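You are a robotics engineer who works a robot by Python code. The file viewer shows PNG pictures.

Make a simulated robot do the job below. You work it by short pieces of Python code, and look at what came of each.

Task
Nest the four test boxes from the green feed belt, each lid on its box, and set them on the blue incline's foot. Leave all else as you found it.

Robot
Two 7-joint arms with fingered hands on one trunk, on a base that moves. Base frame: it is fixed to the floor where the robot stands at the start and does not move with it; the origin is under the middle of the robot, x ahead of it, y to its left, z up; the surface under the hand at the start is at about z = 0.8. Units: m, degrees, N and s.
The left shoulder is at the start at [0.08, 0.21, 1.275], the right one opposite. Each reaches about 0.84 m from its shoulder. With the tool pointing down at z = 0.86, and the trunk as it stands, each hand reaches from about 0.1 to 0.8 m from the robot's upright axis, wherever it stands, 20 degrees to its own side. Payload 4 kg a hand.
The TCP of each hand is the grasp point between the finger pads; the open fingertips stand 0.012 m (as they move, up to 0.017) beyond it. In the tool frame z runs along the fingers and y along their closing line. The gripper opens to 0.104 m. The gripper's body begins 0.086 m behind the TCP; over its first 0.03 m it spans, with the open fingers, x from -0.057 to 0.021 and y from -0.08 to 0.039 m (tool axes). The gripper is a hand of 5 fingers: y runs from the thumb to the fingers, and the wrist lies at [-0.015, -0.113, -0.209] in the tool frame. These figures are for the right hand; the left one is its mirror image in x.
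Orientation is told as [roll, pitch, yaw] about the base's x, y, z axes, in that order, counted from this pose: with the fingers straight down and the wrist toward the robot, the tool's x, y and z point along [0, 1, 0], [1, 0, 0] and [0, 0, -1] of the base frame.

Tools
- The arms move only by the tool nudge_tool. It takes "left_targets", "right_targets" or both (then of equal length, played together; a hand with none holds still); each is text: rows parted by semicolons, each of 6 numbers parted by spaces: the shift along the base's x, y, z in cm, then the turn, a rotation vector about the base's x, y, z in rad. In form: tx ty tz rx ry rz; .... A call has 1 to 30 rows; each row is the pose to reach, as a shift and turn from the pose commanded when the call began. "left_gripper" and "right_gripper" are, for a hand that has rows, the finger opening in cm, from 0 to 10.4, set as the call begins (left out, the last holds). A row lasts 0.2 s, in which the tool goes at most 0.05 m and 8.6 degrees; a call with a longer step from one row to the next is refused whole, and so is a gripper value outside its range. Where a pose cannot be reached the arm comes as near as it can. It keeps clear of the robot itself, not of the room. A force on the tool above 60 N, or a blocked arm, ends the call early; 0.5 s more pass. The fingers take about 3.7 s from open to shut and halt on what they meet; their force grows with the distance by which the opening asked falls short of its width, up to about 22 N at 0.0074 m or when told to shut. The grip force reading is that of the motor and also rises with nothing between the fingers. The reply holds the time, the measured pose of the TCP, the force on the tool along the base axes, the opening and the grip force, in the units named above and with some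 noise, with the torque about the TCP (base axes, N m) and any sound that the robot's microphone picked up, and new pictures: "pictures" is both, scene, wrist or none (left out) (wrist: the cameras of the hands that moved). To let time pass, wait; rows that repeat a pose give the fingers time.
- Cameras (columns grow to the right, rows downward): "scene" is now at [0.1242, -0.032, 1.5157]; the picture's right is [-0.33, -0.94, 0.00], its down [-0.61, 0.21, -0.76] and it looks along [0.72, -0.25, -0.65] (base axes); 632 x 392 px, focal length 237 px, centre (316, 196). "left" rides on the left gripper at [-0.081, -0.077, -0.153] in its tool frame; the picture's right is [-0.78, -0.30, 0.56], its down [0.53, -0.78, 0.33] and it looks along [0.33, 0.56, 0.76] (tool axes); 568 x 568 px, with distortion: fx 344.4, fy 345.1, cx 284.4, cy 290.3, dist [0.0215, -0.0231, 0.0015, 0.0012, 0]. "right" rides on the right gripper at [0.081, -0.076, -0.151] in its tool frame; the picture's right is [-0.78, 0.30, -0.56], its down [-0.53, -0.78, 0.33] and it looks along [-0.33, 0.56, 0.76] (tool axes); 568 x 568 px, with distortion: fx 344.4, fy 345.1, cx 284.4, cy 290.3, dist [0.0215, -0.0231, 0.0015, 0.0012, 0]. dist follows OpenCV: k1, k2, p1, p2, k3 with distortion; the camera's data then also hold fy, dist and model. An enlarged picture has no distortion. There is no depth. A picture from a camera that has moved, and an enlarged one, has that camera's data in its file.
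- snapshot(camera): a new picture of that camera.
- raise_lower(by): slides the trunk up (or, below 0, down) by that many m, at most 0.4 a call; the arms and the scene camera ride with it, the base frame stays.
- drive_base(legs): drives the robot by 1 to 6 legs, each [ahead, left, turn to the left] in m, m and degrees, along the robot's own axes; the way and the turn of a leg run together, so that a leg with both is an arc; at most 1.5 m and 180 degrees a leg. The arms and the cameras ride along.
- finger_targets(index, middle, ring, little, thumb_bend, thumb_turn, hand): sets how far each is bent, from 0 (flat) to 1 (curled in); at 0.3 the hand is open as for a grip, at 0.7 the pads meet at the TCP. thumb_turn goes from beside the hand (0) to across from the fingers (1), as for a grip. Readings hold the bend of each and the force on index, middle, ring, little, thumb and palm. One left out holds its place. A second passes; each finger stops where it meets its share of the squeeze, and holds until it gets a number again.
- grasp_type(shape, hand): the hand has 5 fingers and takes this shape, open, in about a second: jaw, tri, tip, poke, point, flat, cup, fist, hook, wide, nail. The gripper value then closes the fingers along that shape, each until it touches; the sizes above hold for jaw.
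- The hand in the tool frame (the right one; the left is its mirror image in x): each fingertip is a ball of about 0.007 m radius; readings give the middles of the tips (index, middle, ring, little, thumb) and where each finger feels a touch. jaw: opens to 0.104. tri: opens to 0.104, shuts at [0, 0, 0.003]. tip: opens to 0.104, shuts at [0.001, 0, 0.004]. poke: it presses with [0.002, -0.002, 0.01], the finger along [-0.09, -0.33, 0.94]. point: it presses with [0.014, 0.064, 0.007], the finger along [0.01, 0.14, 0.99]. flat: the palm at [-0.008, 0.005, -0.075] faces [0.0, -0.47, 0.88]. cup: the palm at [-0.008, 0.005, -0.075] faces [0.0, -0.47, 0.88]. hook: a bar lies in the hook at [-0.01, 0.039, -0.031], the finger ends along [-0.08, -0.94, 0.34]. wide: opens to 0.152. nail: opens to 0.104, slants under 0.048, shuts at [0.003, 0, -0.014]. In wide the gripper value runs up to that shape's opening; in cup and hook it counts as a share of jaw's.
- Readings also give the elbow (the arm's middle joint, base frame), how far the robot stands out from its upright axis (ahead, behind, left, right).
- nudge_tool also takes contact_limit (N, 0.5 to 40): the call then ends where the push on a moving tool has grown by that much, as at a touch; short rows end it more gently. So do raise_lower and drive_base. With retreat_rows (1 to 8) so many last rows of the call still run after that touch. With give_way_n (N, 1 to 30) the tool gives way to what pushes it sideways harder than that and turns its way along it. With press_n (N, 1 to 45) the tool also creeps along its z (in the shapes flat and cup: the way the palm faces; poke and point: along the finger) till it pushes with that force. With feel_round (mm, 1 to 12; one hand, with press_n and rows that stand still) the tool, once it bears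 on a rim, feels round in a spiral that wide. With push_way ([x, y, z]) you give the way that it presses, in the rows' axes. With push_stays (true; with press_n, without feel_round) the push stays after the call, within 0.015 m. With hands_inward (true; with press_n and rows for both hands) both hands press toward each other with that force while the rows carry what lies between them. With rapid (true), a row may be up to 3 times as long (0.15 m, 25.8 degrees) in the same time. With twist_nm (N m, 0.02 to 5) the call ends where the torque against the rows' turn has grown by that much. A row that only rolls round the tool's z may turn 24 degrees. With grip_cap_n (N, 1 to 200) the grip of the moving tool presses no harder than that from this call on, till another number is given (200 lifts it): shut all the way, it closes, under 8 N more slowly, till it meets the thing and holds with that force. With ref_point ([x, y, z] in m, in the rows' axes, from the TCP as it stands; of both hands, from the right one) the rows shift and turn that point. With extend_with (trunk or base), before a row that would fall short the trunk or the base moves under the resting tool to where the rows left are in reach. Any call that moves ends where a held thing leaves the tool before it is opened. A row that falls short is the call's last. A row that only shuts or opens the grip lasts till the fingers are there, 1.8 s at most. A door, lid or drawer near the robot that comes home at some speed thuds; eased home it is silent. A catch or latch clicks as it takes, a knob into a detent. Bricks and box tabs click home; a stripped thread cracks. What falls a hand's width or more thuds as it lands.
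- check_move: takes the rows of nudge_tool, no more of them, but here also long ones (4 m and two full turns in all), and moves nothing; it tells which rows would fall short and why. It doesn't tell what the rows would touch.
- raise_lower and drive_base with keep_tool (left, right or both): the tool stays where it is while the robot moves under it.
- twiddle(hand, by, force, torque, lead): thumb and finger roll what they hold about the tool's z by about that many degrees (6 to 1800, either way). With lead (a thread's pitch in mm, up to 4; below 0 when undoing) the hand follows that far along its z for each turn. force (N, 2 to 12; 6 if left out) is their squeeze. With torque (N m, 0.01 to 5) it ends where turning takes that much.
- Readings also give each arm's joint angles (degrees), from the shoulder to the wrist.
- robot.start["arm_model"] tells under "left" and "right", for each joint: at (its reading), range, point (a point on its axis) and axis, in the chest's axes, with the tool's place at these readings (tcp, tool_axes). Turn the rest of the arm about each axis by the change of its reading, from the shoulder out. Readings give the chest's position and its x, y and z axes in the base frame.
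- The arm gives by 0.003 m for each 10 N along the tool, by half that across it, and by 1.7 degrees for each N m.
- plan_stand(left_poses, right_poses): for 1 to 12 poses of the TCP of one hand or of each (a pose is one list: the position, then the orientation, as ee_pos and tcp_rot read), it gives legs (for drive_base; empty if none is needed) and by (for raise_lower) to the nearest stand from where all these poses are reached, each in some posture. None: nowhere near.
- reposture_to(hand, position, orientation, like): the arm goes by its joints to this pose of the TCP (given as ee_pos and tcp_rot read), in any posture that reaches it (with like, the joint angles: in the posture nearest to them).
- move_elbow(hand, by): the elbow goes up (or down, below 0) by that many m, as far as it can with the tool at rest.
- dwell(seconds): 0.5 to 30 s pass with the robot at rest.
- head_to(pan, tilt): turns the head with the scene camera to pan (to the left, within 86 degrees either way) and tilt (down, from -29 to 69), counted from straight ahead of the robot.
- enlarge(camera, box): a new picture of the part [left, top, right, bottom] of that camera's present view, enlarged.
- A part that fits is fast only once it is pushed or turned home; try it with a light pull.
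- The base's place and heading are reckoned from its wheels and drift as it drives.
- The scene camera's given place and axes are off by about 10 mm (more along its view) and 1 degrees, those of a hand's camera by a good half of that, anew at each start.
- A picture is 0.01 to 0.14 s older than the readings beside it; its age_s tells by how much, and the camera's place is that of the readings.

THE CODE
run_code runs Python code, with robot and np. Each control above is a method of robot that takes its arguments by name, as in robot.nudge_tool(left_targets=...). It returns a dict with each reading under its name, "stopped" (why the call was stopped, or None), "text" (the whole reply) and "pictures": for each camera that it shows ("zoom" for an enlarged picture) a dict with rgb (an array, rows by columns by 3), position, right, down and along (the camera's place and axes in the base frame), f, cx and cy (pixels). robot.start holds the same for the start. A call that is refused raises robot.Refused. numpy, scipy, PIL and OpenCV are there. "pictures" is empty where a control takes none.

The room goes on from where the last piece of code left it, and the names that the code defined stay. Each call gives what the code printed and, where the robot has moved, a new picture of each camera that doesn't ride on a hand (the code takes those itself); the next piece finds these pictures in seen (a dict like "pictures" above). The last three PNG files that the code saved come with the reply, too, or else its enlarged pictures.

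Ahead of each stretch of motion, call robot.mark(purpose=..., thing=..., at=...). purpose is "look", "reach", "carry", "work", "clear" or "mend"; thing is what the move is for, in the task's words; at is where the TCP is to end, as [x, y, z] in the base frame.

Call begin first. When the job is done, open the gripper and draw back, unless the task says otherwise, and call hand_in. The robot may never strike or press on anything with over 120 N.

Request:
begin()

```text
The code runs in /workdir/runs/start0.
clock: 0.0
left_ee_pos: [0.4808, 0.0996, 0.993]
left_tcp_rot: [0.0, 0.2, -0.1]
left_ft_force: [-0.3, -0.6, -0.6]
left_wrist_torque: [0.01, 0.0, 0.0]
left_finger_gap: 0.1037
left_finger_force: 0.1
left_shape: jaw
left_bend: [0.3, 0.3, 0.3, 0.3, 0.3, 0.97]
left_finger forces: [0.0, 0.0, 0.0, 0.0, 0.0, 0.0]
left_fingertips: [[-0.0061, 0.058, 0.0034], [0.0114, 0.0593, 0.0047], [0.0277, 0.0598, -0.0004], [0.0435, 0.0571, -0.0191], [0.0003, -0.0586, 0.0021]]
left_joint angles: [-12.0, 21.7, -7.5, 110.3, -9.1, -96.5, 16.0]
left_elbow: [0.1698, 0.1934, 0.9857]
right_ee_pos: [0.4606, -0.2159, 0.947]
right_tcp_rot: [0.0, 0.1, 0.1]
right_ft_force: [-0.6, 0.5, 0.7]
right_wrist_torque: [0.04, -0.02, -0.02]
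right_finger_gap: 0.1036
right_finger_force: 0.1
right_shape: jaw
right_bend: [0.3, 0.3, 0.3, 0.3, 0.3, 0.97]
right_finger forces: [0.0, 0.0, 0.0, 0.0, 0.0, 0.0]
right_fingertips: [[0.006, 0.0584, 0.0035], [-0.0107, 0.0585, 0.004], [-0.0281, 0.0589, 0.0003], [-0.0423, 0.0566, -0.0195], [0.0004, -0.0599, 0.0022]]
right_joint angles: [2.3, 9.0, 2.2, 114.4, 2.4, -86.5, -4.0]
right_elbow: [0.1068, -0.2084, 0.9736]
trunk travel left (down, up): [-0.65, 0.19]
robot x, y, heading: [0.0009, 0.0003, -0.1]
stands out: [0.558, 0.27, 0.286, 0.278]
chest position: [0.0025, -0.0014, 1.2746]
chest axes: [[1.0, 0.0, -0.002], [0.0, 1.0, 0.0003], [0.002, -0.0003, 1.0]]
head pan, tilt: [-19.1, 40.2]
at 0 s; pictures: scene
```

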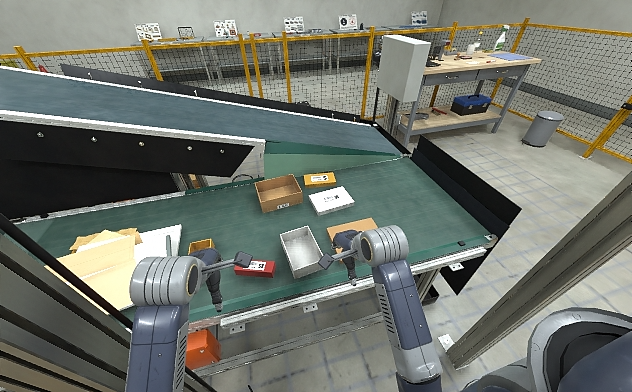

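```python
print(robot.start.keys())
print(robot.start['arm_model'])
from PIL import Image
r=robot.enlarge(camera='scene', box=[170,150,400,300])
z=r['pictures']['zoom']; print({k:v for k,v in z.items() if k!='rgb'}, z['rgb'].shape)
print({k:v for k,v in robot.start['pictures']['scene'].items() if k!='rgb'})
```

```text
dict_keys(['stopped', 'text', 'clock', 'left_ee_pos', 'left_tcp_rot', 'left_ft_force', 'left_wrist_torque', 'left_finger_gap', 'left_finger_force', 'left_shape', 'left_bend', 'left_finger forces', 'left_fingertips', 'left_joint angles', 'left_elbow', 'right_ee_pos', 'right_tcp_rot', 'right_ft_force', 'right_wrist_torque', 'right_finger_gap', 'right_finger_force', 'right_shape', 'right_bend', 'right_finger forces', 'right_fingertips', 'right_joint angles', 'right_elbow', 'trunk travel left (down, up)', 'robot x, y, heading', 'stands out', 'chest position', 'chest axes', 'head pan, tilt', 'pictures', 'arm_model'])
{'left': {'at': [-12.05, 21.67, -7.53, 110.34, -9.14, -96.52, 15.99], 'range': [[-107.0, 107.0], [-66.0, 124.0], [-147.0, 147.0], [2.0, 147.0], [-164.0, 164.0], [-115.0, 115.0], [-172.0, 172.0]], 'point': [[0.0772, 0.2104, 0.0702], [0.0774, 0.2103, 0.0002], [0.1101, 0.2034, -0.0834], [0.1688, 0.1936, -0.2857], [0.2224, 0.171, -0.2068], [0.3636, 0.1152, -0.0706], [0.4059, 0.1152, -0.1263]], 'axis': [[-0.002, 0.0003, 1.0], [-0.2087, -0.978, -0.0002], [-0.363, 0.0773, 0.9286], [-0.3259, -0.9442, -0.0488], [-0.6923, 0.2735, -0.6677], [-0.2195, -0.9614, -0.1661], [-0.6043, 0.0003, 0.7968]], 'slides': [False, False, False, False, False, False, False], 'tcp': [0.4778, 0.1001, -0.2794], 'tool_axes': [[0.0, 1.0, -0.0003], [1.0, 0.0, 0.0031], [0.0031, -0.0003, -1.0]]}, 'right': {'at': [2.32, 8.99, 2.22, 114.43, 2.45, -86.45, -3.96], 'range': [[-107.0, 107.0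], [-66.0, 124.0], [-147.0, 147.0], [2.0, 147.0], [-164.0, 164.0], [-115.0, 115.0], [-172.0, 172.0]], 'point': [[0.0772, -0.2096, 0.0703], [0.0774, -0.2097, 0.0003], [0.0916, -0.2103, -0.0886], [0.1052, -0.2101, -0.2991], [0.1739, -0.2159, -0.2294], [0.3433, -0.23, -0.1167], [0.3856, -0.23, -0.1725]], 'axis': [[0.002, -0.0003, -1.0], [-0.0404, -0.9992, 0.0002], [0.1581, -0.0066, -0.9874], [-0.0787, -0.9969, -0.006], [0.8307, -0.0689, 0.5524], [-0.0551, -0.9976, -0.0415], [0.6043, -0.0002, -0.7968]], 'slides': [False, False, False, False, False, False, False], 'tcp': [0.4575, -0.215, -0.3256], 'tool_axes': [[0.0, 1.0, -0.0002], [1.0, 0.0, 0.0031], [0.0031, -0.0002, -1.0]]}}
{'position': array([ 0.1242, -0.032 ,  1.5157]), 'right': array([-3.272e-01, -9.449e-01,  4.000e-04]), 'down': array([-0.6114,  0.2114, -0.7625]), 'along': array([ 0.7205, -0.2498, -0.647 ]), 'f': 619.1, 'cx': 397.0, 'cy': 120.2, 'age_s': 0.021} (392, 632, 3)
{'position': array([ 0.1242, -0.032 ,  1.5157]), 'right': array([-3.272e-01, -9.449e-01,  4.000e-04]), 'down': array([-0.6114,  0.2114, -0.7625]), 'along': array([ 0.7205, -0.2498, -0.647 ]), 'f': 236.9, 'cx': 316.0, 'cy': 196.0, 'age_s': 0.021}
at 0 s; pictures: 002_zoom.png
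```

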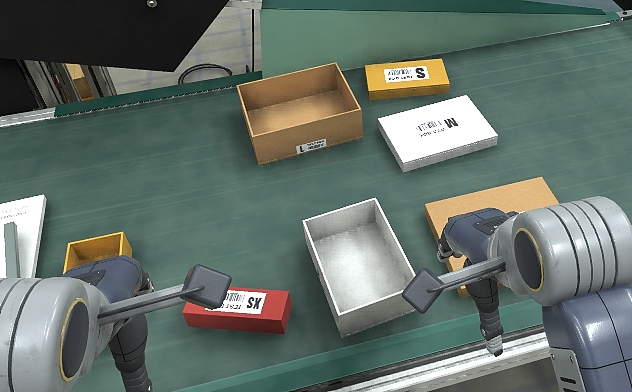

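```python
import cv2, pickle
P={}
def save(p,name,scale=1):
    P[name]=p
    im=Image.fromarray(p['rgb'])
    if scale!=1: im=im.resize((int(im.width*scale),int(im.height*scale)),Image.LANCZOS)
    im.save(name+'.png')
def zoom(box,name,cam='scene',scale=1):
    r=robot.enlarge(camera=cam, box=box); save(r['pictures']['zoom'],name,scale); return r['pictures']['zoom']
def snap(cam,name,scale=1):
    r=robot.snapshot(camera=cam); p=r['pictures'][cam]; save(p,name,scale); return p
p=snap('left','l0',1.5); print({k:v for k,v in p.items() if k!='rgb'})
p=snap('right','r0',1.5); print({k:v for k,v in p.items() if k!='rgb'})
p=snap('scene','s0',2)
```

```text
{'position': array([0.4059, 0.018 , 1.1459]), 'right': array([-0.2964, -0.7762, -0.5564]), 'down': array([-0.7773,  0.5347, -0.3319]), 'along': array([ 0.555 ,  0.3341, -0.7618]), 'f': 344.4, 'cx': 284.4, 'cy': 290.3, 'fy': 345.1, 'dist': array([ 0.0215, -0.0231,  0.0015,  0.0012,  0.    ]), 'model': 'radial', 'age_s': 0.053}
{'position': array([ 0.3852, -0.1362,  1.0984]), 'right': array([ 0.2965, -0.7771,  0.5551]), 'down': array([-0.7782, -0.5336, -0.3312]), 'along': array([ 0.5536, -0.3338, -0.7629]), 'f': 344.4, 'cx': 284.4, 'cy': 290.3, 'fy': 345.1, 'dist': array([ 0.0215, -0.0231,  0.0015,  0.0012,  0.    ]), 'model': 'radial', 'age_s': 0.054}
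at 0 s; pictures: l0.png, r0.png, s0.png
```

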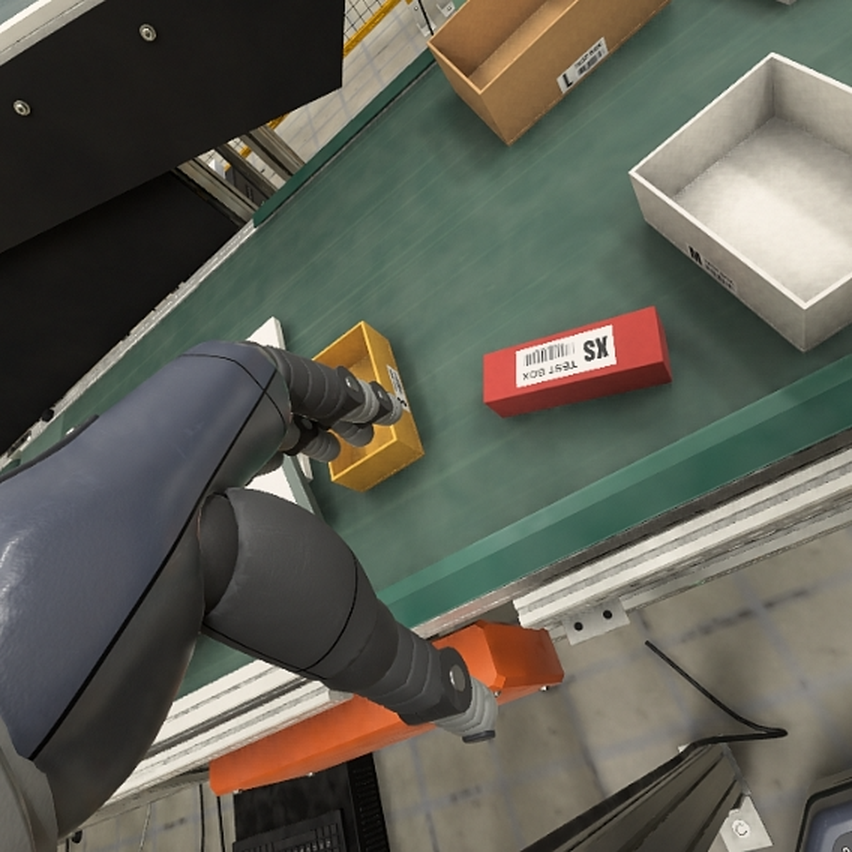

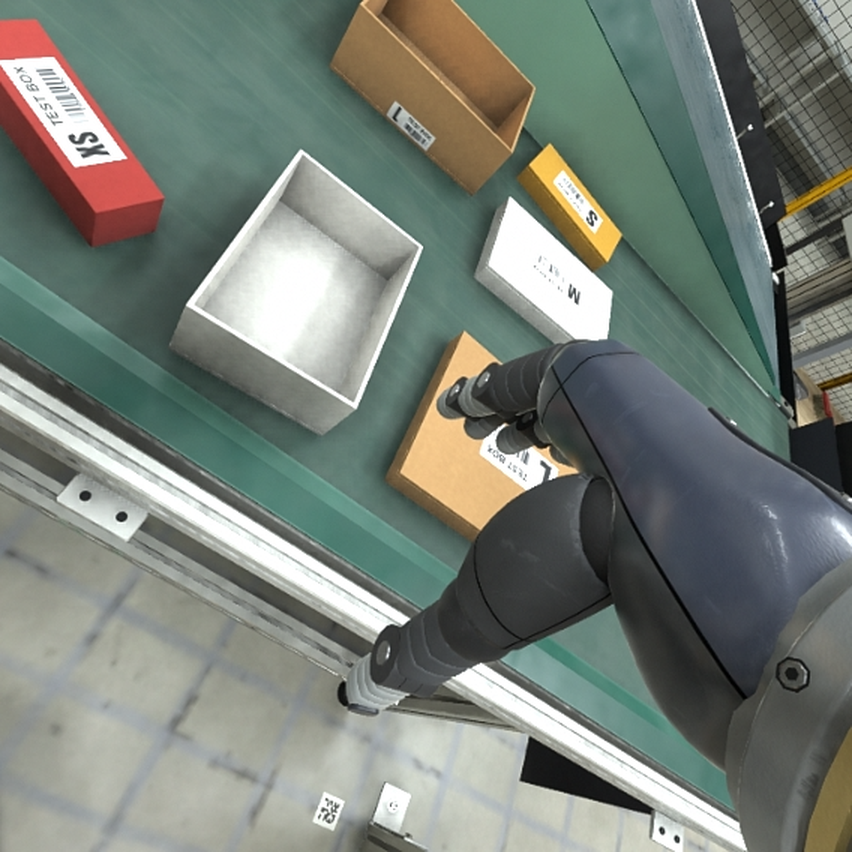

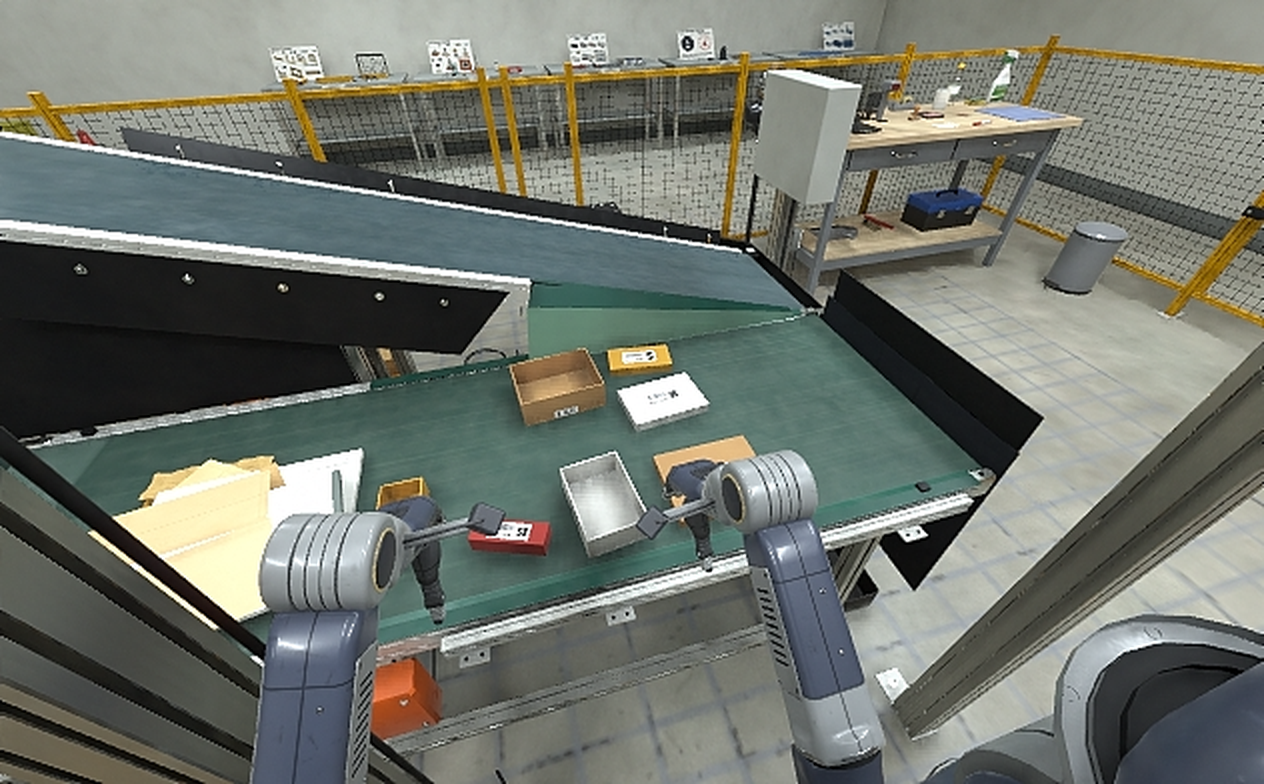

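```python
zoom([245,160,365,235],'zA',scale=2)
zoom([270,210,390,285],'zB',scale=2)
zoom([170,225,290,300],'zC',scale=2)
for n in ['zA','zB','zC']: print({k:v for k,v in P[n].items() if k!='rgb'},P[n]['rgb'].shape)
```

```text
{'position': array([ 0.1242, -0.032 ,  1.5157]), 'right': array([-3.272e-01, -9.449e-01,  4.000e-04]), 'down': array([-0.6114,  0.2114, -0.7625]), 'along': array([ 0.7205, -0.2498, -0.647 ]), 'f': 1238.2, 'cx': 373.5, 'cy': 188.2, 'age_s': 0.021} (392, 632, 3)
{'position': array([ 0.1242, -0.032 ,  1.5157]), 'right': array([-3.272e-01, -9.449e-01,  4.000e-04]), 'down': array([-0.6114,  0.2114, -0.7625]), 'along': array([ 0.7205, -0.2498, -0.647 ]), 'f': 1238.2, 'cx': 242.8, 'cy': -73.2, 'age_s': 0.021} (392, 632, 3)
{'position': array([ 0.1242, -0.032 ,  1.5157]), 'right': array([-3.272e-01, -9.449e-01,  4.000e-04]), 'down': array([-0.6114,  0.2114, -0.7625]), 'along': array([ 0.7205, -0.2498, -0.647 ]), 'f': 1238.2, 'cx': 765.5, 'cy': -151.6, 'age_s': 0.021} (392, 632, 3)
at 0 s; pictures: zA.png, zB.png, zC.png
```

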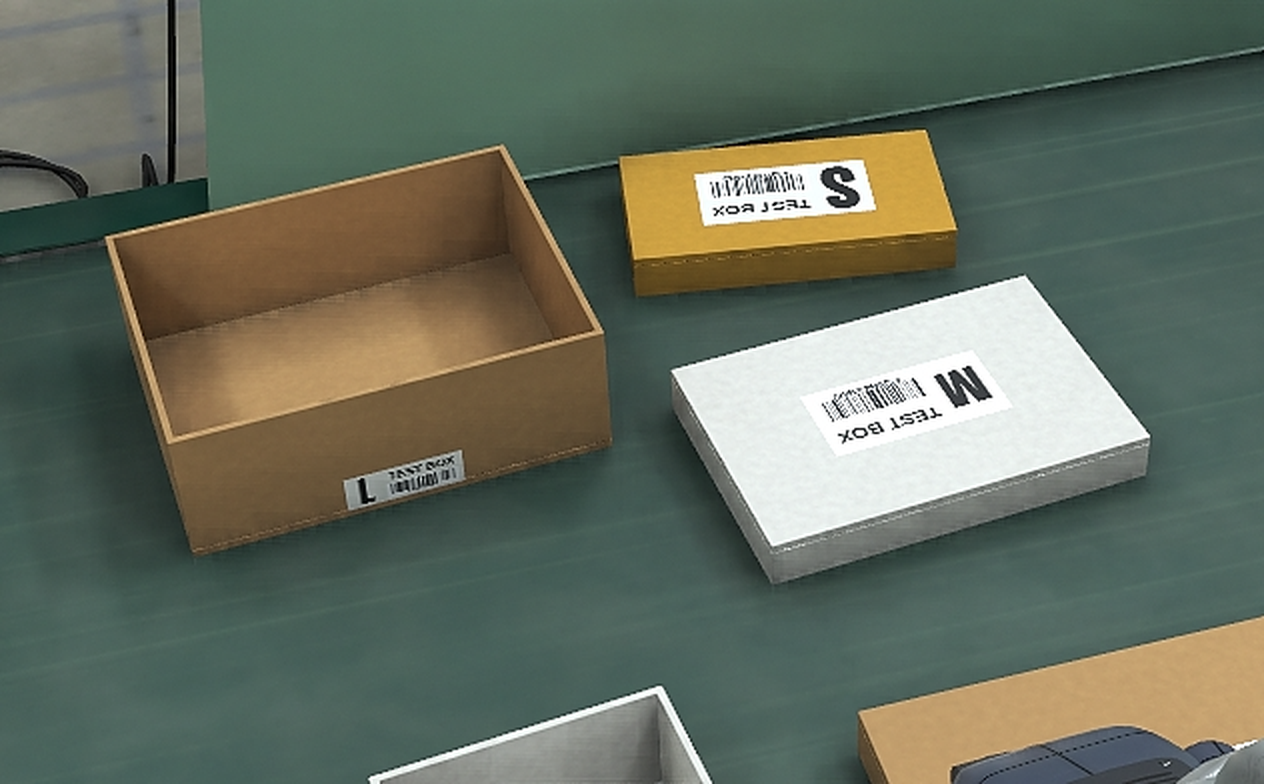

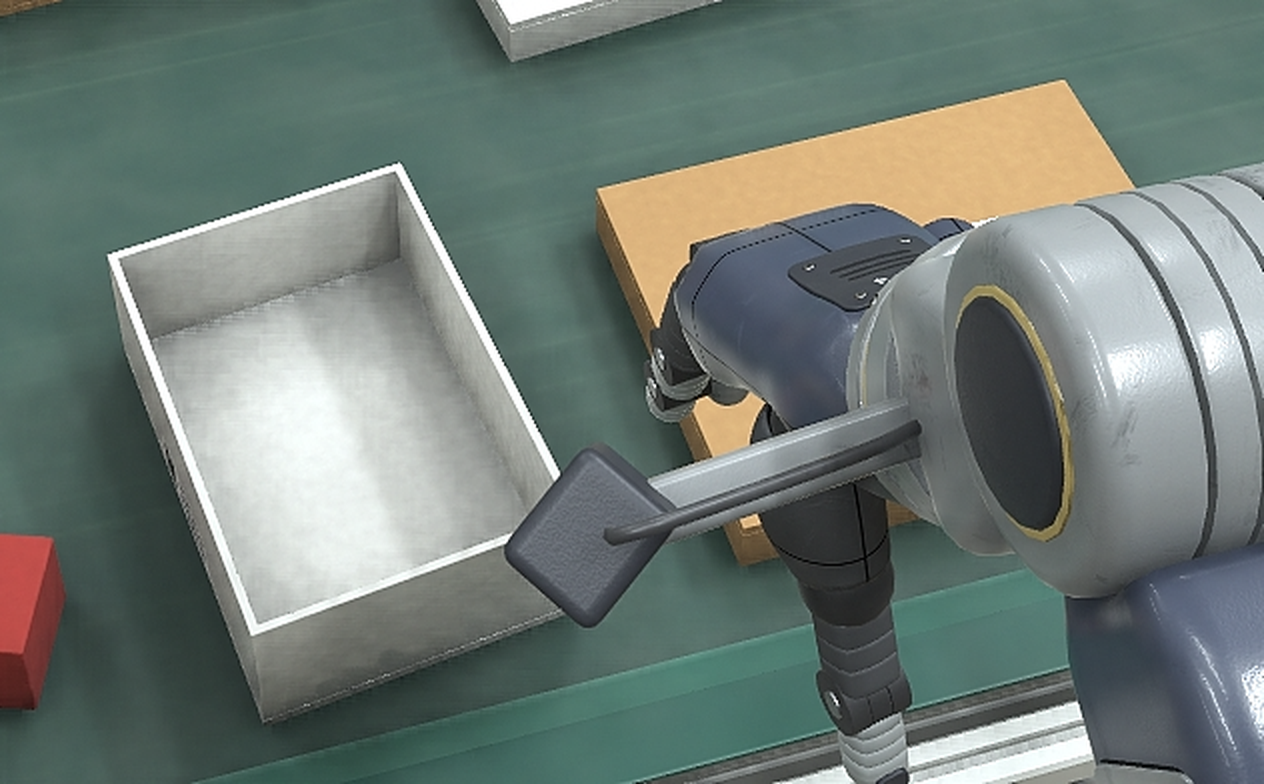

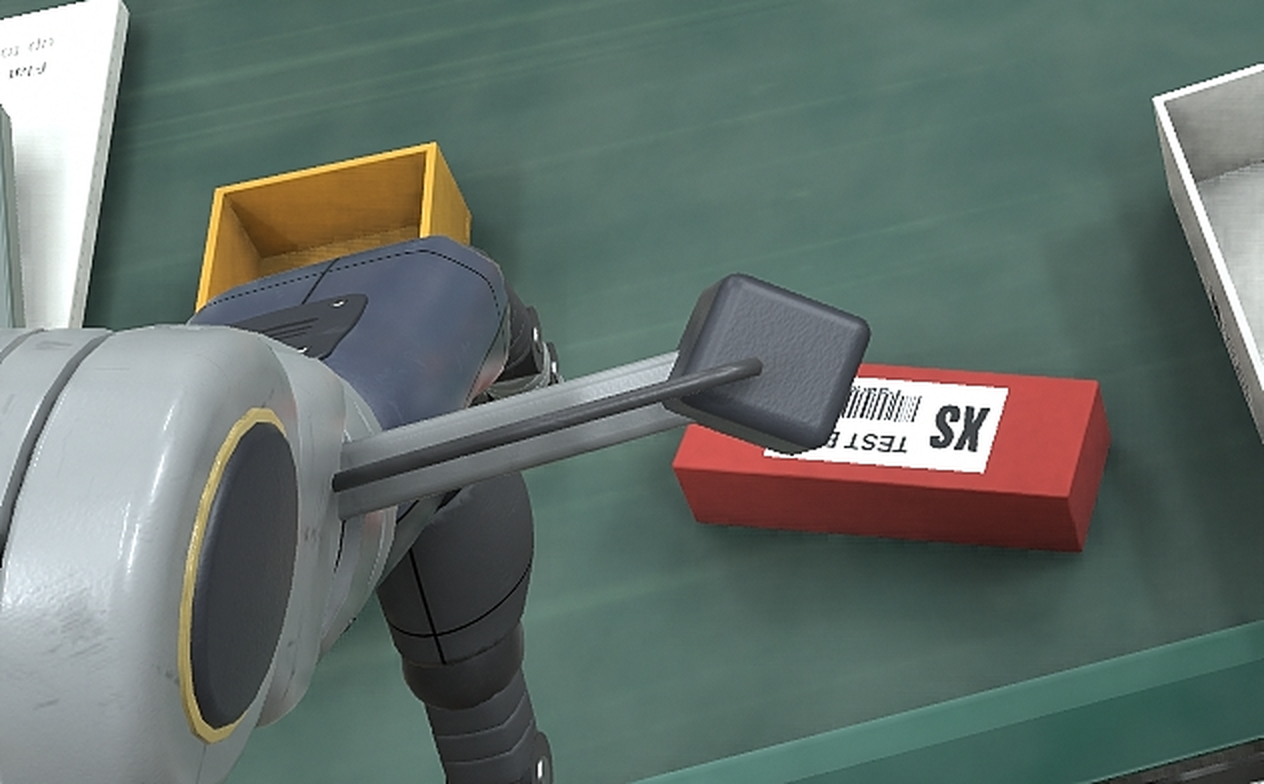

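```python
zoom([190,160,470,440],'lA',cam='left',scale=2)
zoom([278,0,568,290],'lB',cam='left',scale=2)
zoom([0,0,300,300],'rA',cam='right',scale=2)
for n in ['lA','lB','rA']: print({k:v for k,v in P[n].items() if k!='rgb'},P[n]['rgb'].shape)
```

```text
{'position': array([0.4059, 0.018 , 1.1459]), 'right': array([-0.2964, -0.7762, -0.5564]), 'down': array([-0.7773,  0.5347, -0.3319]), 'along': array([ 0.555 ,  0.3341, -0.7618]), 'f': 701.5, 'cx': 192.0, 'cy': 264.9, 'age_s': 0.053} (568, 568, 3)
{'position': array([0.4059, 0.018 , 1.1459]), 'right': array([-0.2964, -0.7762, -0.5564]), 'down': array([-0.7773,  0.5347, -0.3319]), 'along': array([ 0.555 ,  0.3341, -0.7618]), 'f': 662.5, 'cx': 13.4, 'cy': 568.5, 'age_s': 0.053} (568, 568, 3)
{'position': array([ 0.3852, -0.1362,  1.0984]), 'right': array([ 0.2965, -0.7771,  0.5551]), 'down': array([-0.7782, -0.5336, -0.3312]), 'along': array([ 0.5536, -0.3338, -0.7629]), 'f': 636.7, 'cx': 539.0, 'cy': 549.6, 'age_s': 0.054} (568, 568, 3)
at 0 s; pictures: lA.png, lB.png, rA.png
```

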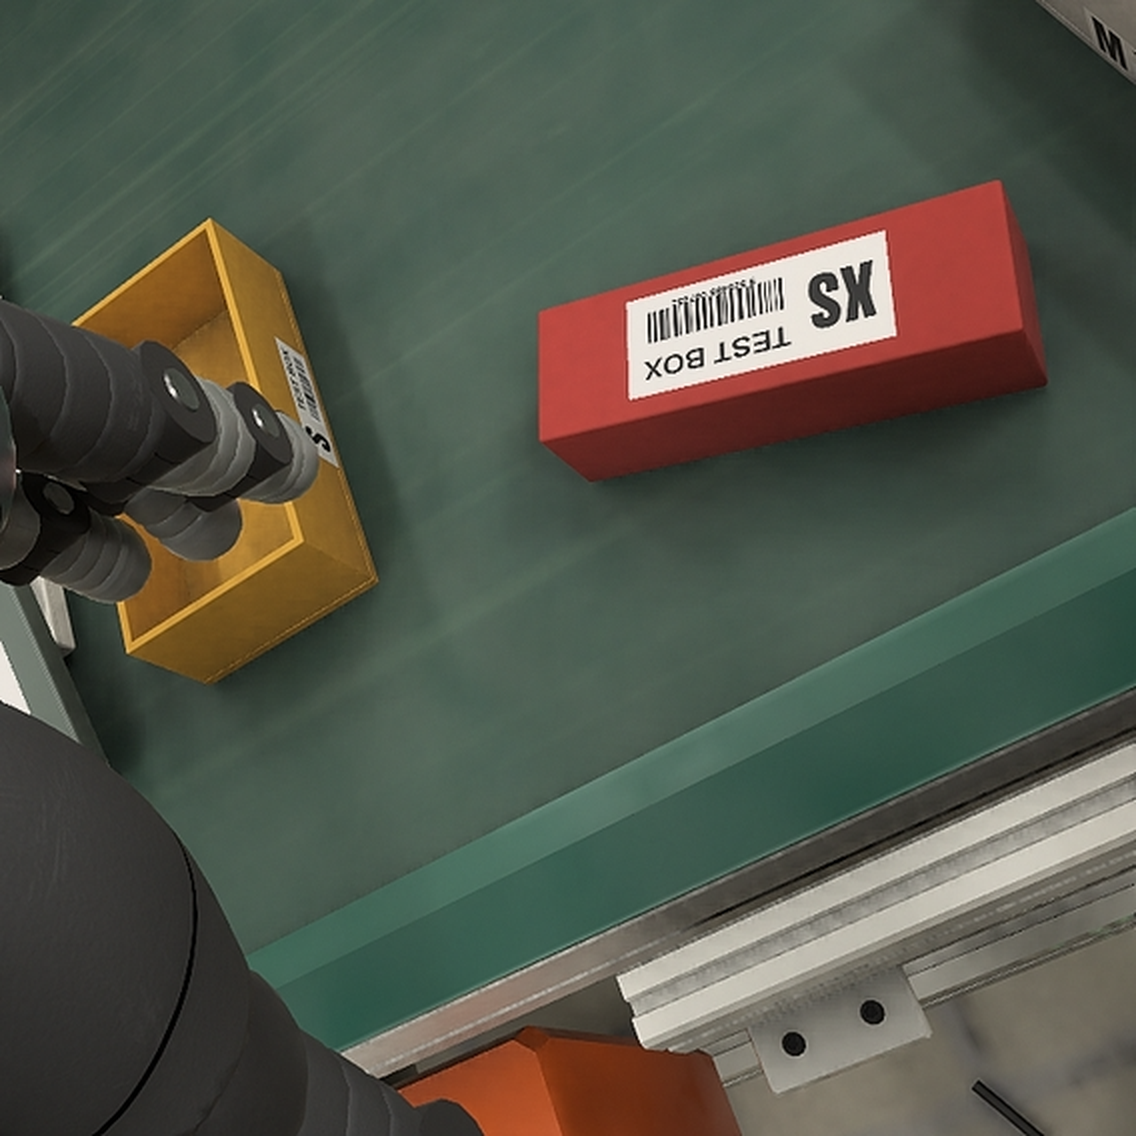

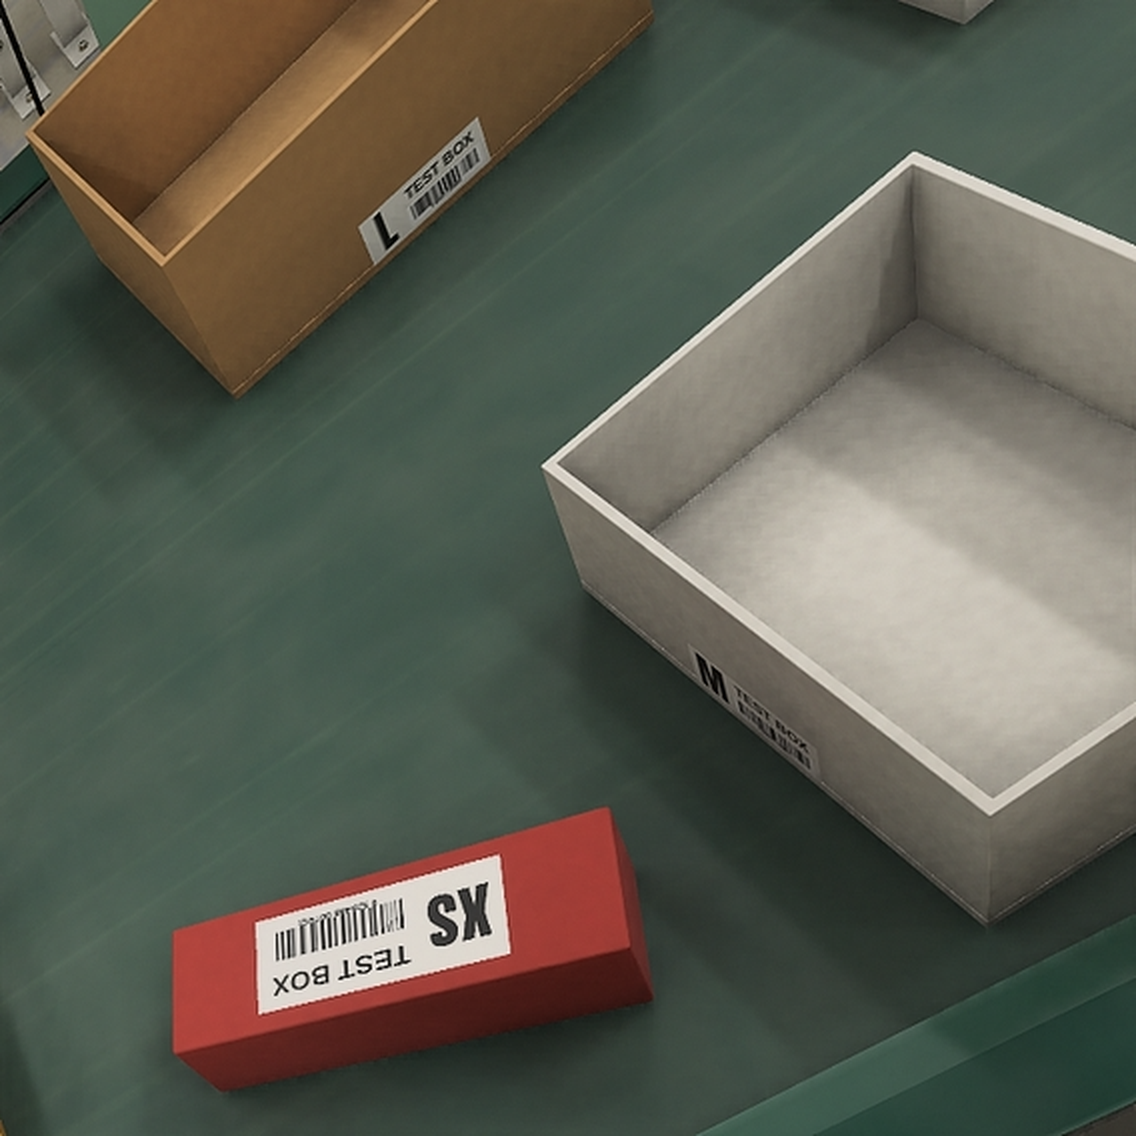

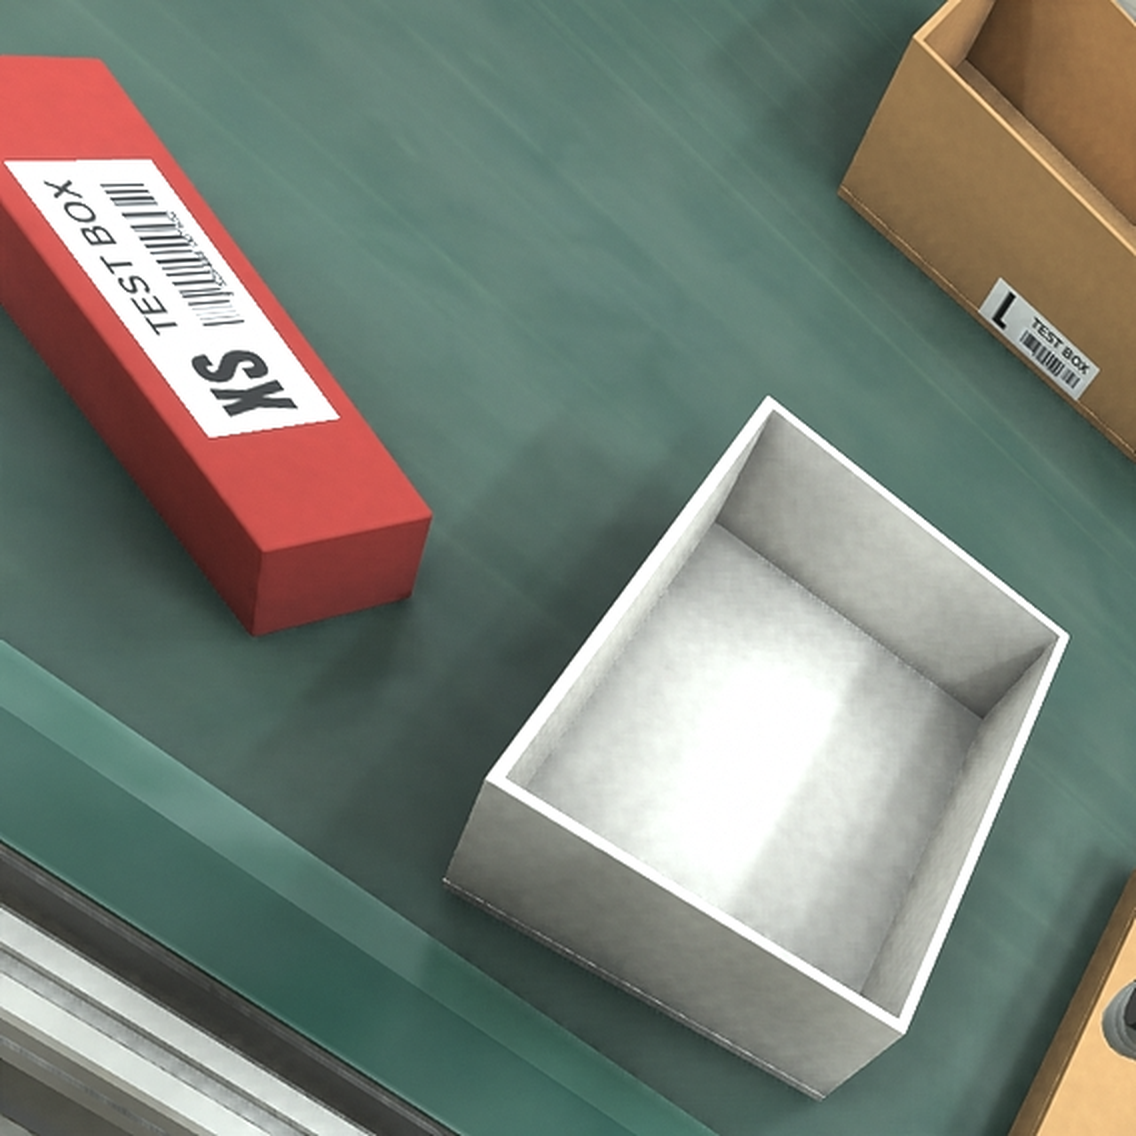

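```python
zoom([200,0,450,250],'rB',cam='right',scale=2)
zoom([200,180,420,400],'rC',cam='right',scale=2)
zoom([250,100,450,224],'zD',scale=2)
for n in ['rB','rC','zD']: print({k:v for k,v in P[n].items() if k!='rgb'},P[n]['rgb'].shape)
```

```text
{'position': array([ 0.3852, -0.1362,  1.0984]), 'right': array([ 0.2965, -0.7771,  0.5551]), 'down': array([-0.7782, -0.5336, -0.3312]), 'along': array([ 0.5536, -0.3338, -0.7629]), 'f': 780.8, 'cx': 192.3, 'cy': 658.9, 'age_s': 0.054} (568, 568, 3)
{'position': array([ 0.3852, -0.1362,  1.0984]), 'right': array([ 0.2965, -0.7771,  0.5551]), 'down': array([-0.7782, -0.5336, -0.3312]), 'along': array([ 0.5536, -0.3338, -0.7629]), 'f': 891.3, 'cx': 218.3, 'cy': 285.1, 'age_s': 0.054} (568, 568, 3)
{'position': array([ 0.1242, -0.032 ,  1.5157]), 'right': array([-3.272e-01, -9.449e-01,  4.000e-04]), 'down': array([-0.6114,  0.2114, -0.7625]), 'along': array([ 0.7205, -0.2498, -0.647 ]), 'f': 748.6, 'cx': 208.6, 'cy': 303.4, 'age_s': 0.021} (392, 632, 3)
at 0 s; pictures: rB.png, rC.png, zD.png
```

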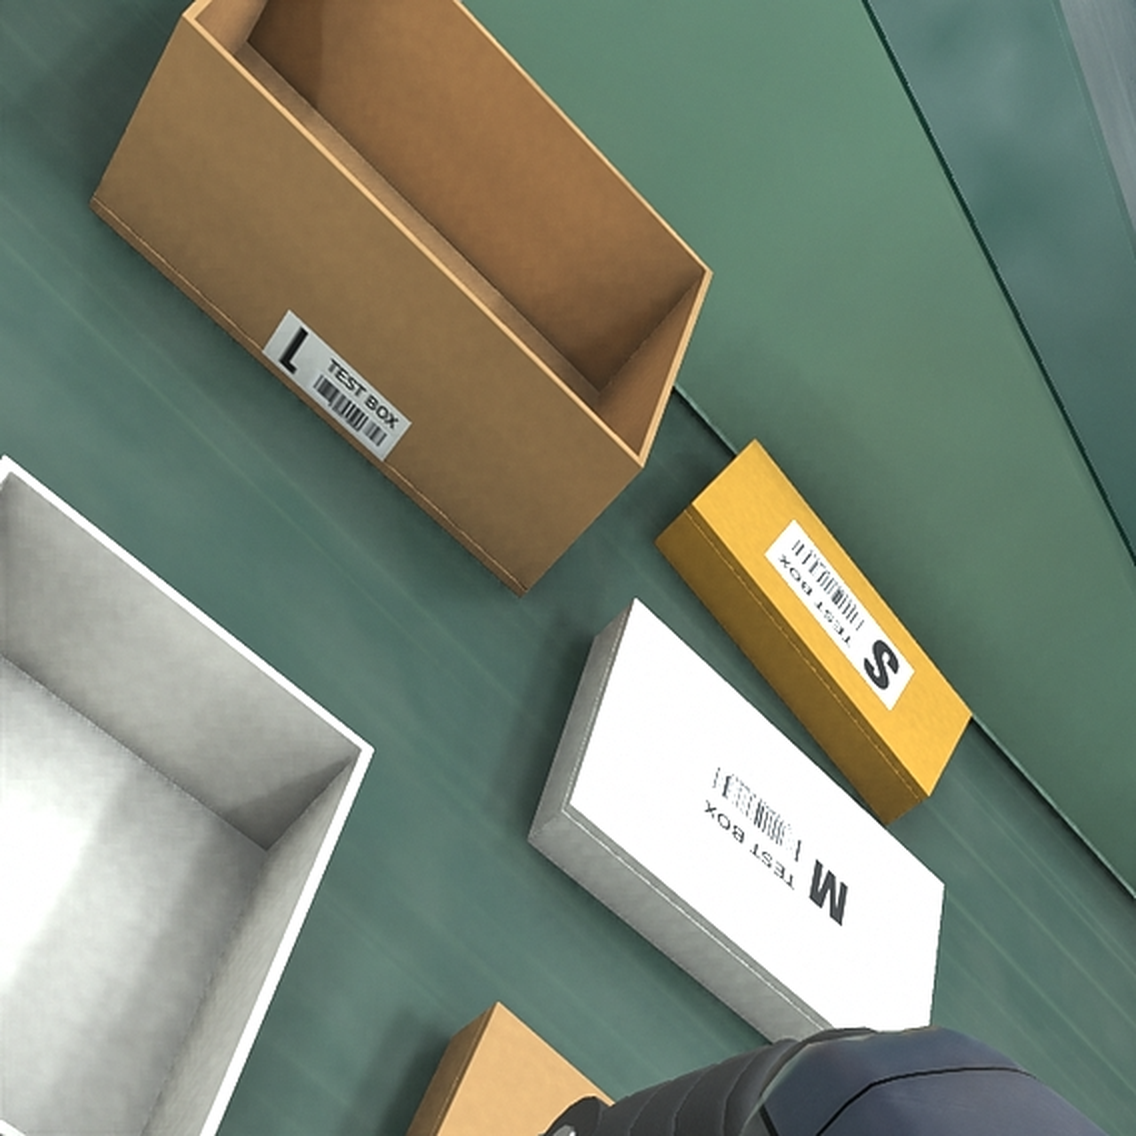

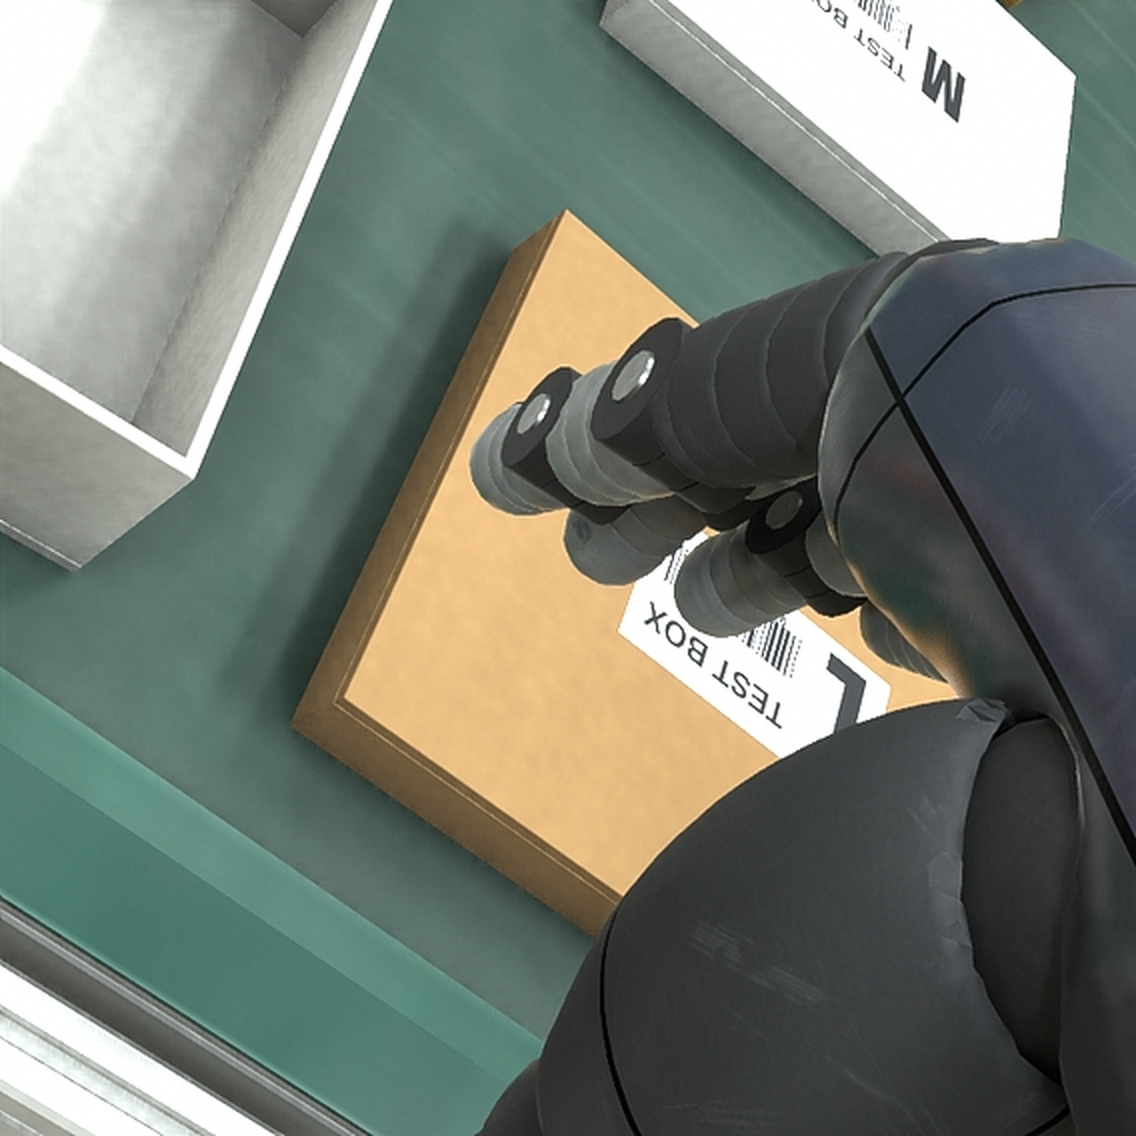

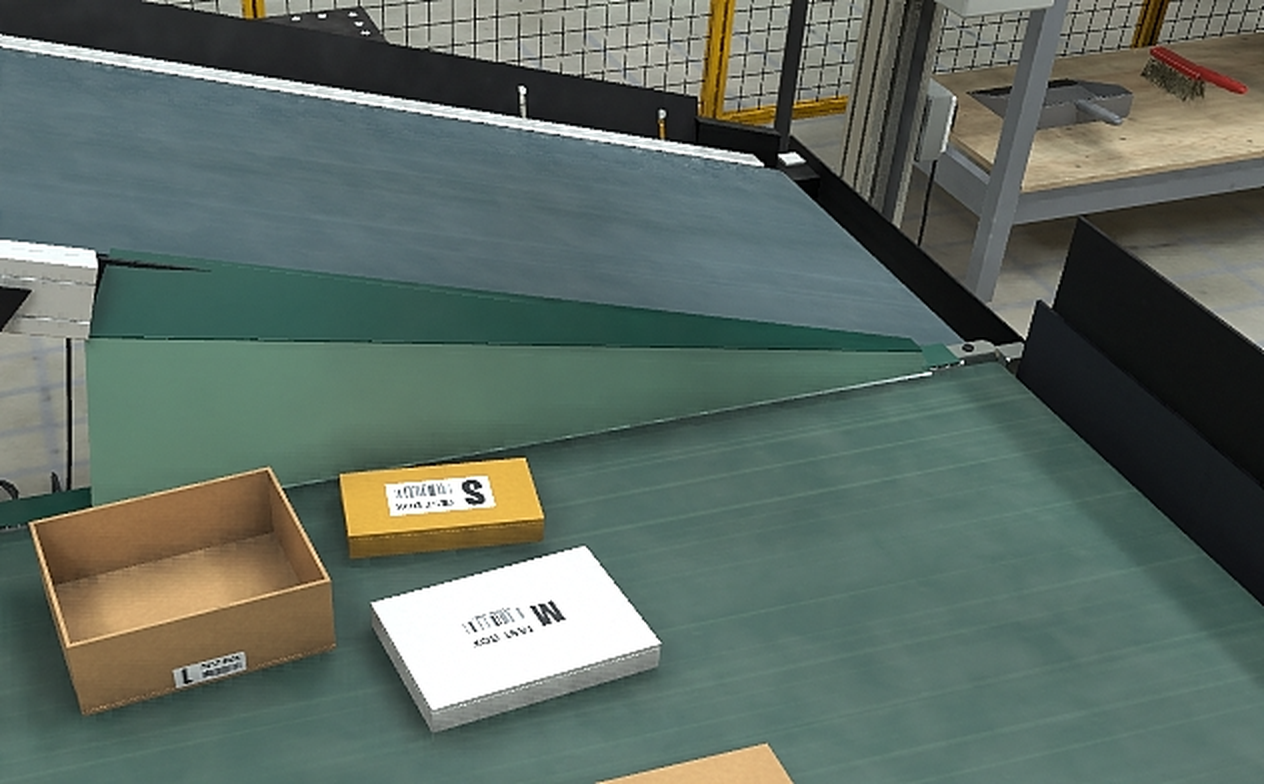

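```python
from scipy.optimize import least_squares
from scipy.spatial.transform import Rotation as Rot
np.set_printoptions(precision=4,suppress=True,linewidth=160)
CAMOF={}
def camof(n): return CAMOF.get(n, {'z':'scene','s':'scene','l':'left','r':'right'}[n[0]])
corr={c:np.zeros(6) for c in ['scene','left','right']}
def campose(n,cr=None):
    p=P[n]; c=(cr or corr)[camof(n)]
    R=np.array([p['right'],p['down'],p['along']]).T
    u,s,vt=np.linalg.svd(R); R=u@vt
    return np.array(p['position'])+R@c[:3], R@Rot.from_rotvec(c[3:]).as_matrix()
def proj(n,X,cr=None):
    p=P[n]; o,R=campose(n,cr); q=(np.atleast_2d(X)-o)@R
    x=q[:,0]/q[:,2]; y=q[:,1]/q[:,2]
    if 'dist' in p and p['dist'] is not None:
        k1,k2,p1,p2,k3=p['dist']; r2=x*x+y*y; k=1+k1*r2+k2*r2*r2+k3*r2**3
        x,y=x*k+2*p1*x*y+p2*(r2+2*x*x), y*k+p1*(r2+2*y*y)+2*p2*x*y
    return np.c_[p['f']*x+p['cx'], p.get('fy',p['f'])*y+p['cy']]
def ray(n,uv,s=2):
    p=P[n]; o,R=campose(n); u,v=np.array(uv,float)/s
    if 'dist' in p:
        K=np.array([[p['f'],0,p['cx']],[0,p['fy'],p['cy']],[0,0,1]])
        x,y=cv2.undistortPoints(np.array([[[u,v]]]),K,np.array(p['dist']))[0,0]
    else: x,y=(u-p['cx'])/p['f'],(v-p['cy'])/p['f']
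    d=R@np.array([x,y,1]); return o,d/np.linalg.norm(d)
def onz(n,uv,z,s=2):
    o,d=ray(n,uv,s); return o+d*(z-o[2])/d[2]
def tri(obs):
    A=np.zeros((3,3));b=np.zeros(3)
    for n,uv,s in obs:
        o,d=ray(n,uv,s); M=np.eye(3)-np.outer(d,d); A+=M;b+=M@o
    X=np.linalg.solve(A,b); return X,[ (proj(n,X)[0]*s-np.array(uv)).round(1) for n,uv,s in obs]
def corner(o,k,z0):
    x,y,yaw,A,B,H=o[:6]
    a=(A/2 if k[1]=='F' else -A/2); b=(B/2 if k[2]=='L' else -B/2)
    c,s=np.cos(yaw),np.sin(yaw)
    return np.array([x+c*a-s*b,y+s*a+c*b,z0+(H if k[0]=='t' else 0)])
OBS={
'L':{'zA':dict(tFL=(106,238),tFR=(502,145),tNR=(604,333),tNL=(168,443),bNL=(194,555),bNR=(612,445)),
 'lB':dict(tFL=(27,133),tNL=(164,265),bNL=(235,398),bNR=(654,17)),'rA':dict(tNL=(914,37),bNL=(838,194)),
 'rB':dict(tNL=(183,16),bNL=(90,206),bNR=(522,597),tNR=(643,466),tFR=(712,272))},
'Sl':{'zA':dict(tFL=(620,156),tFR=(926,129),tNR=(957,230),tNL=(634,259),bNL=(636,296),bNR=(955,267)),
 'rB':dict(tFL=(755,439),tNL=(692,503),bNL=(655,543),tFR=(972,715),tNR=(930,794),bNR=(888,826))},
'Ml':{'zA':dict(tFL=(671,370),tFR=(1025,276),tNR=(1151,437),tNL=(773,546),bNL=(776,585),bNR=(1146,475)),
 'rB':dict(tFL=(636,598),tNL=(568,805),bNL=(528,840),tFR=(944,886)),'lB':dict(bNL=(964,24)),'rC':dict(tFR=(1075,76),bNL=(601,26))},
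'M':{'zB':dict(tFL=(108,256),tFR=(400,163),tNL=(254,634),bNL=(265,723)),
 'lB':dict(tFL=(542,466),tFR=(914,152),tNL=(990,815),bNL=(987,926),bFL=(583,587)),
 'rA':dict(tFL=(769,396),tFR=(1069,636),tNR=(904,1034),tNL=(486,778),bNL=(443,882),bNR=(822,1100)),'rC':dict(tNR=(192,478),bNR=(76,572))},
'Ll':{'zB':dict(tFL=(597,189),tFR=(1064,80),bNL=(742,567)),'rC':dict(tFL=(567,209),tNL=(339,700),bNL=(291,725),bFL=(514,250)),'rB':dict(tFL=(498,1002))},
'XS':{'lA':dict(tFL=(539,312),tFR=(1000,180),tNR=(1023,331),tNL=(540,441),bNL=(590,481),bNR=(1047,384)),
 'lB':dict(tFL=(174,932),tFR=(609,807),tNR=(629,947),tNL=(174,1052),bNL=(221,1091),bNR=(653,998)),
 'zC':dict(tFR=(1098,380),tNR=(1068,497),tNL=(673,465),bNL=(697,521),bNR=(1082,551),bFR=(1111,438)),
 'rA':dict(tFL=(102,58),tFR=(431,516),tNR=(261,551),bNR=(253,636),bFR=(411,596))},
'S':{'lA':dict(tFR=(211,218),tNR=(303,541),tNL=(127,653),bNL=(207,684),bNR=(378,581),bFR=(280,272)),'zC':dict(tFL=(216,189),tFR=(436,142),bFR=(471,217))}}
OBJ={}
for k,v in OBS.items():
    pts=[onz(n,uv,0.82) for n,d in v.items() for uv in d.values()]
    m=np.mean(pts,0); OBJ[k]=np.array([m[0],m[1],0,.1,.1,.04])
Z0=0.8
def bundle(verbose=True):
    global Z0
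    names=list(OBS); cams=['scene','left','right']
    def unpack(x): return {k:x[6*i:6*i+6] for i,k in enumerate(names)},{c:x[6*(len(names)+i):6*(len(names)+i)+6] for i,c in enumerate(cams)},x[-1]
    def res(x,lab=None):
        O,C,z0=unpack(x); r=[]
        for k,v in OBS.items():
            for n,d in v.items():
                e=proj(n,np.array([corner(O[k],c,z0) for c in d]),C)*2-np.array(list(d.values()))
                r+=list(e.ravel()/1.5)
                if lab is not None: lab.append((k,n,np.abs(e).max().round(1)))
        for c in cams:
            s=1 if c=='scene' else .55
            r+=list(C[c][:3]/(.007*s))+list(C[c][3:]/(np.radians(.7)*s))
        r.append((z0-.8)/.02)
        return np.array(r)
    x0=np.r_[np.concatenate([OBJ[k] for k in names]),np.concatenate([corr[c] for c in cams]),Z0]
    s=least_squares(res,x0,loss='soft_l1',f_scale=2); O,C,Z0=unpack(s.x); OBJ.update(O); corr.update(C)
    sd=np.sqrt(np.diag(np.linalg.inv(s.jac.T@s.jac))); So,Sc,sz=unpack(sd)
    if verbose:
        lab=[];res(s.x,lab);print(lab)
        for k in names: print(k,O[k][:2],np.degrees(O[k][2]).round(1),O[k][3:],'sd',So[k])
        for c in cams: print(c,C[c][:3],np.degrees(C[c][3:]))
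        print('z0',Z0,sz)
bundle()
```

```text
[('L', 'zA', np.float64(1.1)), ('L', 'lB', np.float64(2.0)), ('L', 'rA', np.float64(1.1)), ('L', 'rB', np.float64(1.0)), ('Sl', 'zA', np.float64(1.1)), ('Sl', 'rB', np.float64(2.0)), ('Ml', 'zA', np.float64(2.9)), ('Ml', 'rB', np.float64(1.6)), ('Ml', 'lB', np.float64(1.4)), ('Ml', 'rC', np.float64(0.8)), ('M', 'zB', np.float64(1.5)), ('M', 'lB', np.float64(1.5)), ('M', 'rA', np.float64(2.2)), ('M', 'rC', np.float64(1.6)), ('Ll', 'zB', np.float64(0.5)), ('Ll', 'rC', np.float64(2.3)), ('Ll', 'rB', np.float64(0.3)), ('XS', 'lA', np.float64(2.1)), ('XS', 'lB', np.float64(1.5)), ('XS', 'zC', np.float64(1.1)), ('XS', 'rA', np.float64(2.2)), ('S', 'lA', np.float64(1.4)), ('S', 'zC', np.float64(1.8))]
L [ 0.9906 -0.1266] 2.5 [0.1491 0.1866 0.0645] sd [0.0102 0.0043 0.0056 0.0025 0.0028 0.001 ]
Sl [ 1.043 -0.347] -11.5 [0.0833 0.1539 0.0221] sd [0.0111 0.0062 0.0065 0.0016 0.0023 0.0006]
Ml [ 0.879  -0.3465] 2.8 [0.1217 0.1748 0.0215] sd [0.0087 0.0058 0.0059 0.002  0.0026 0.0006]
M [ 0.6423 -0.1397] 3.7 [0.166  0.1121 0.0526] sd [0.0053 0.0033 0.0053 0.0025 0.0017 0.0009]
Ll [ 0.6347 -0.3584] -2.4 [0.1587 0.1952 0.0216] sd [0.0055 0.0055 0.0056 0.0024 0.003  0.0006]
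XS [0.6322 0.0311] -24.1 [0.0429 0.1304 0.0328] sd [0.0052 0.0033 0.0054 0.0007 0.0019 0.0006]
S [0.7266 0.2114] -3.3 [0.1447 0.0748 0.0417] sd [0.0066 0.0051 0.006  0.0022 0.0012 0.0008]
scene [ 0.0031 -0.0013 -0.0003] [-0.2548 -1.2093  0.4925]
left [ 0.002  -0.0025  0.0033] [-0.0754  0.7113  0.2524]
right [-0.0014 -0.0002 -0.0059] [-0.0667  0.4074 -0.6883]
z0 0.7811238025536628 0.006749316091386661
at 0 s; pictures: none, as the robot has not moved
```

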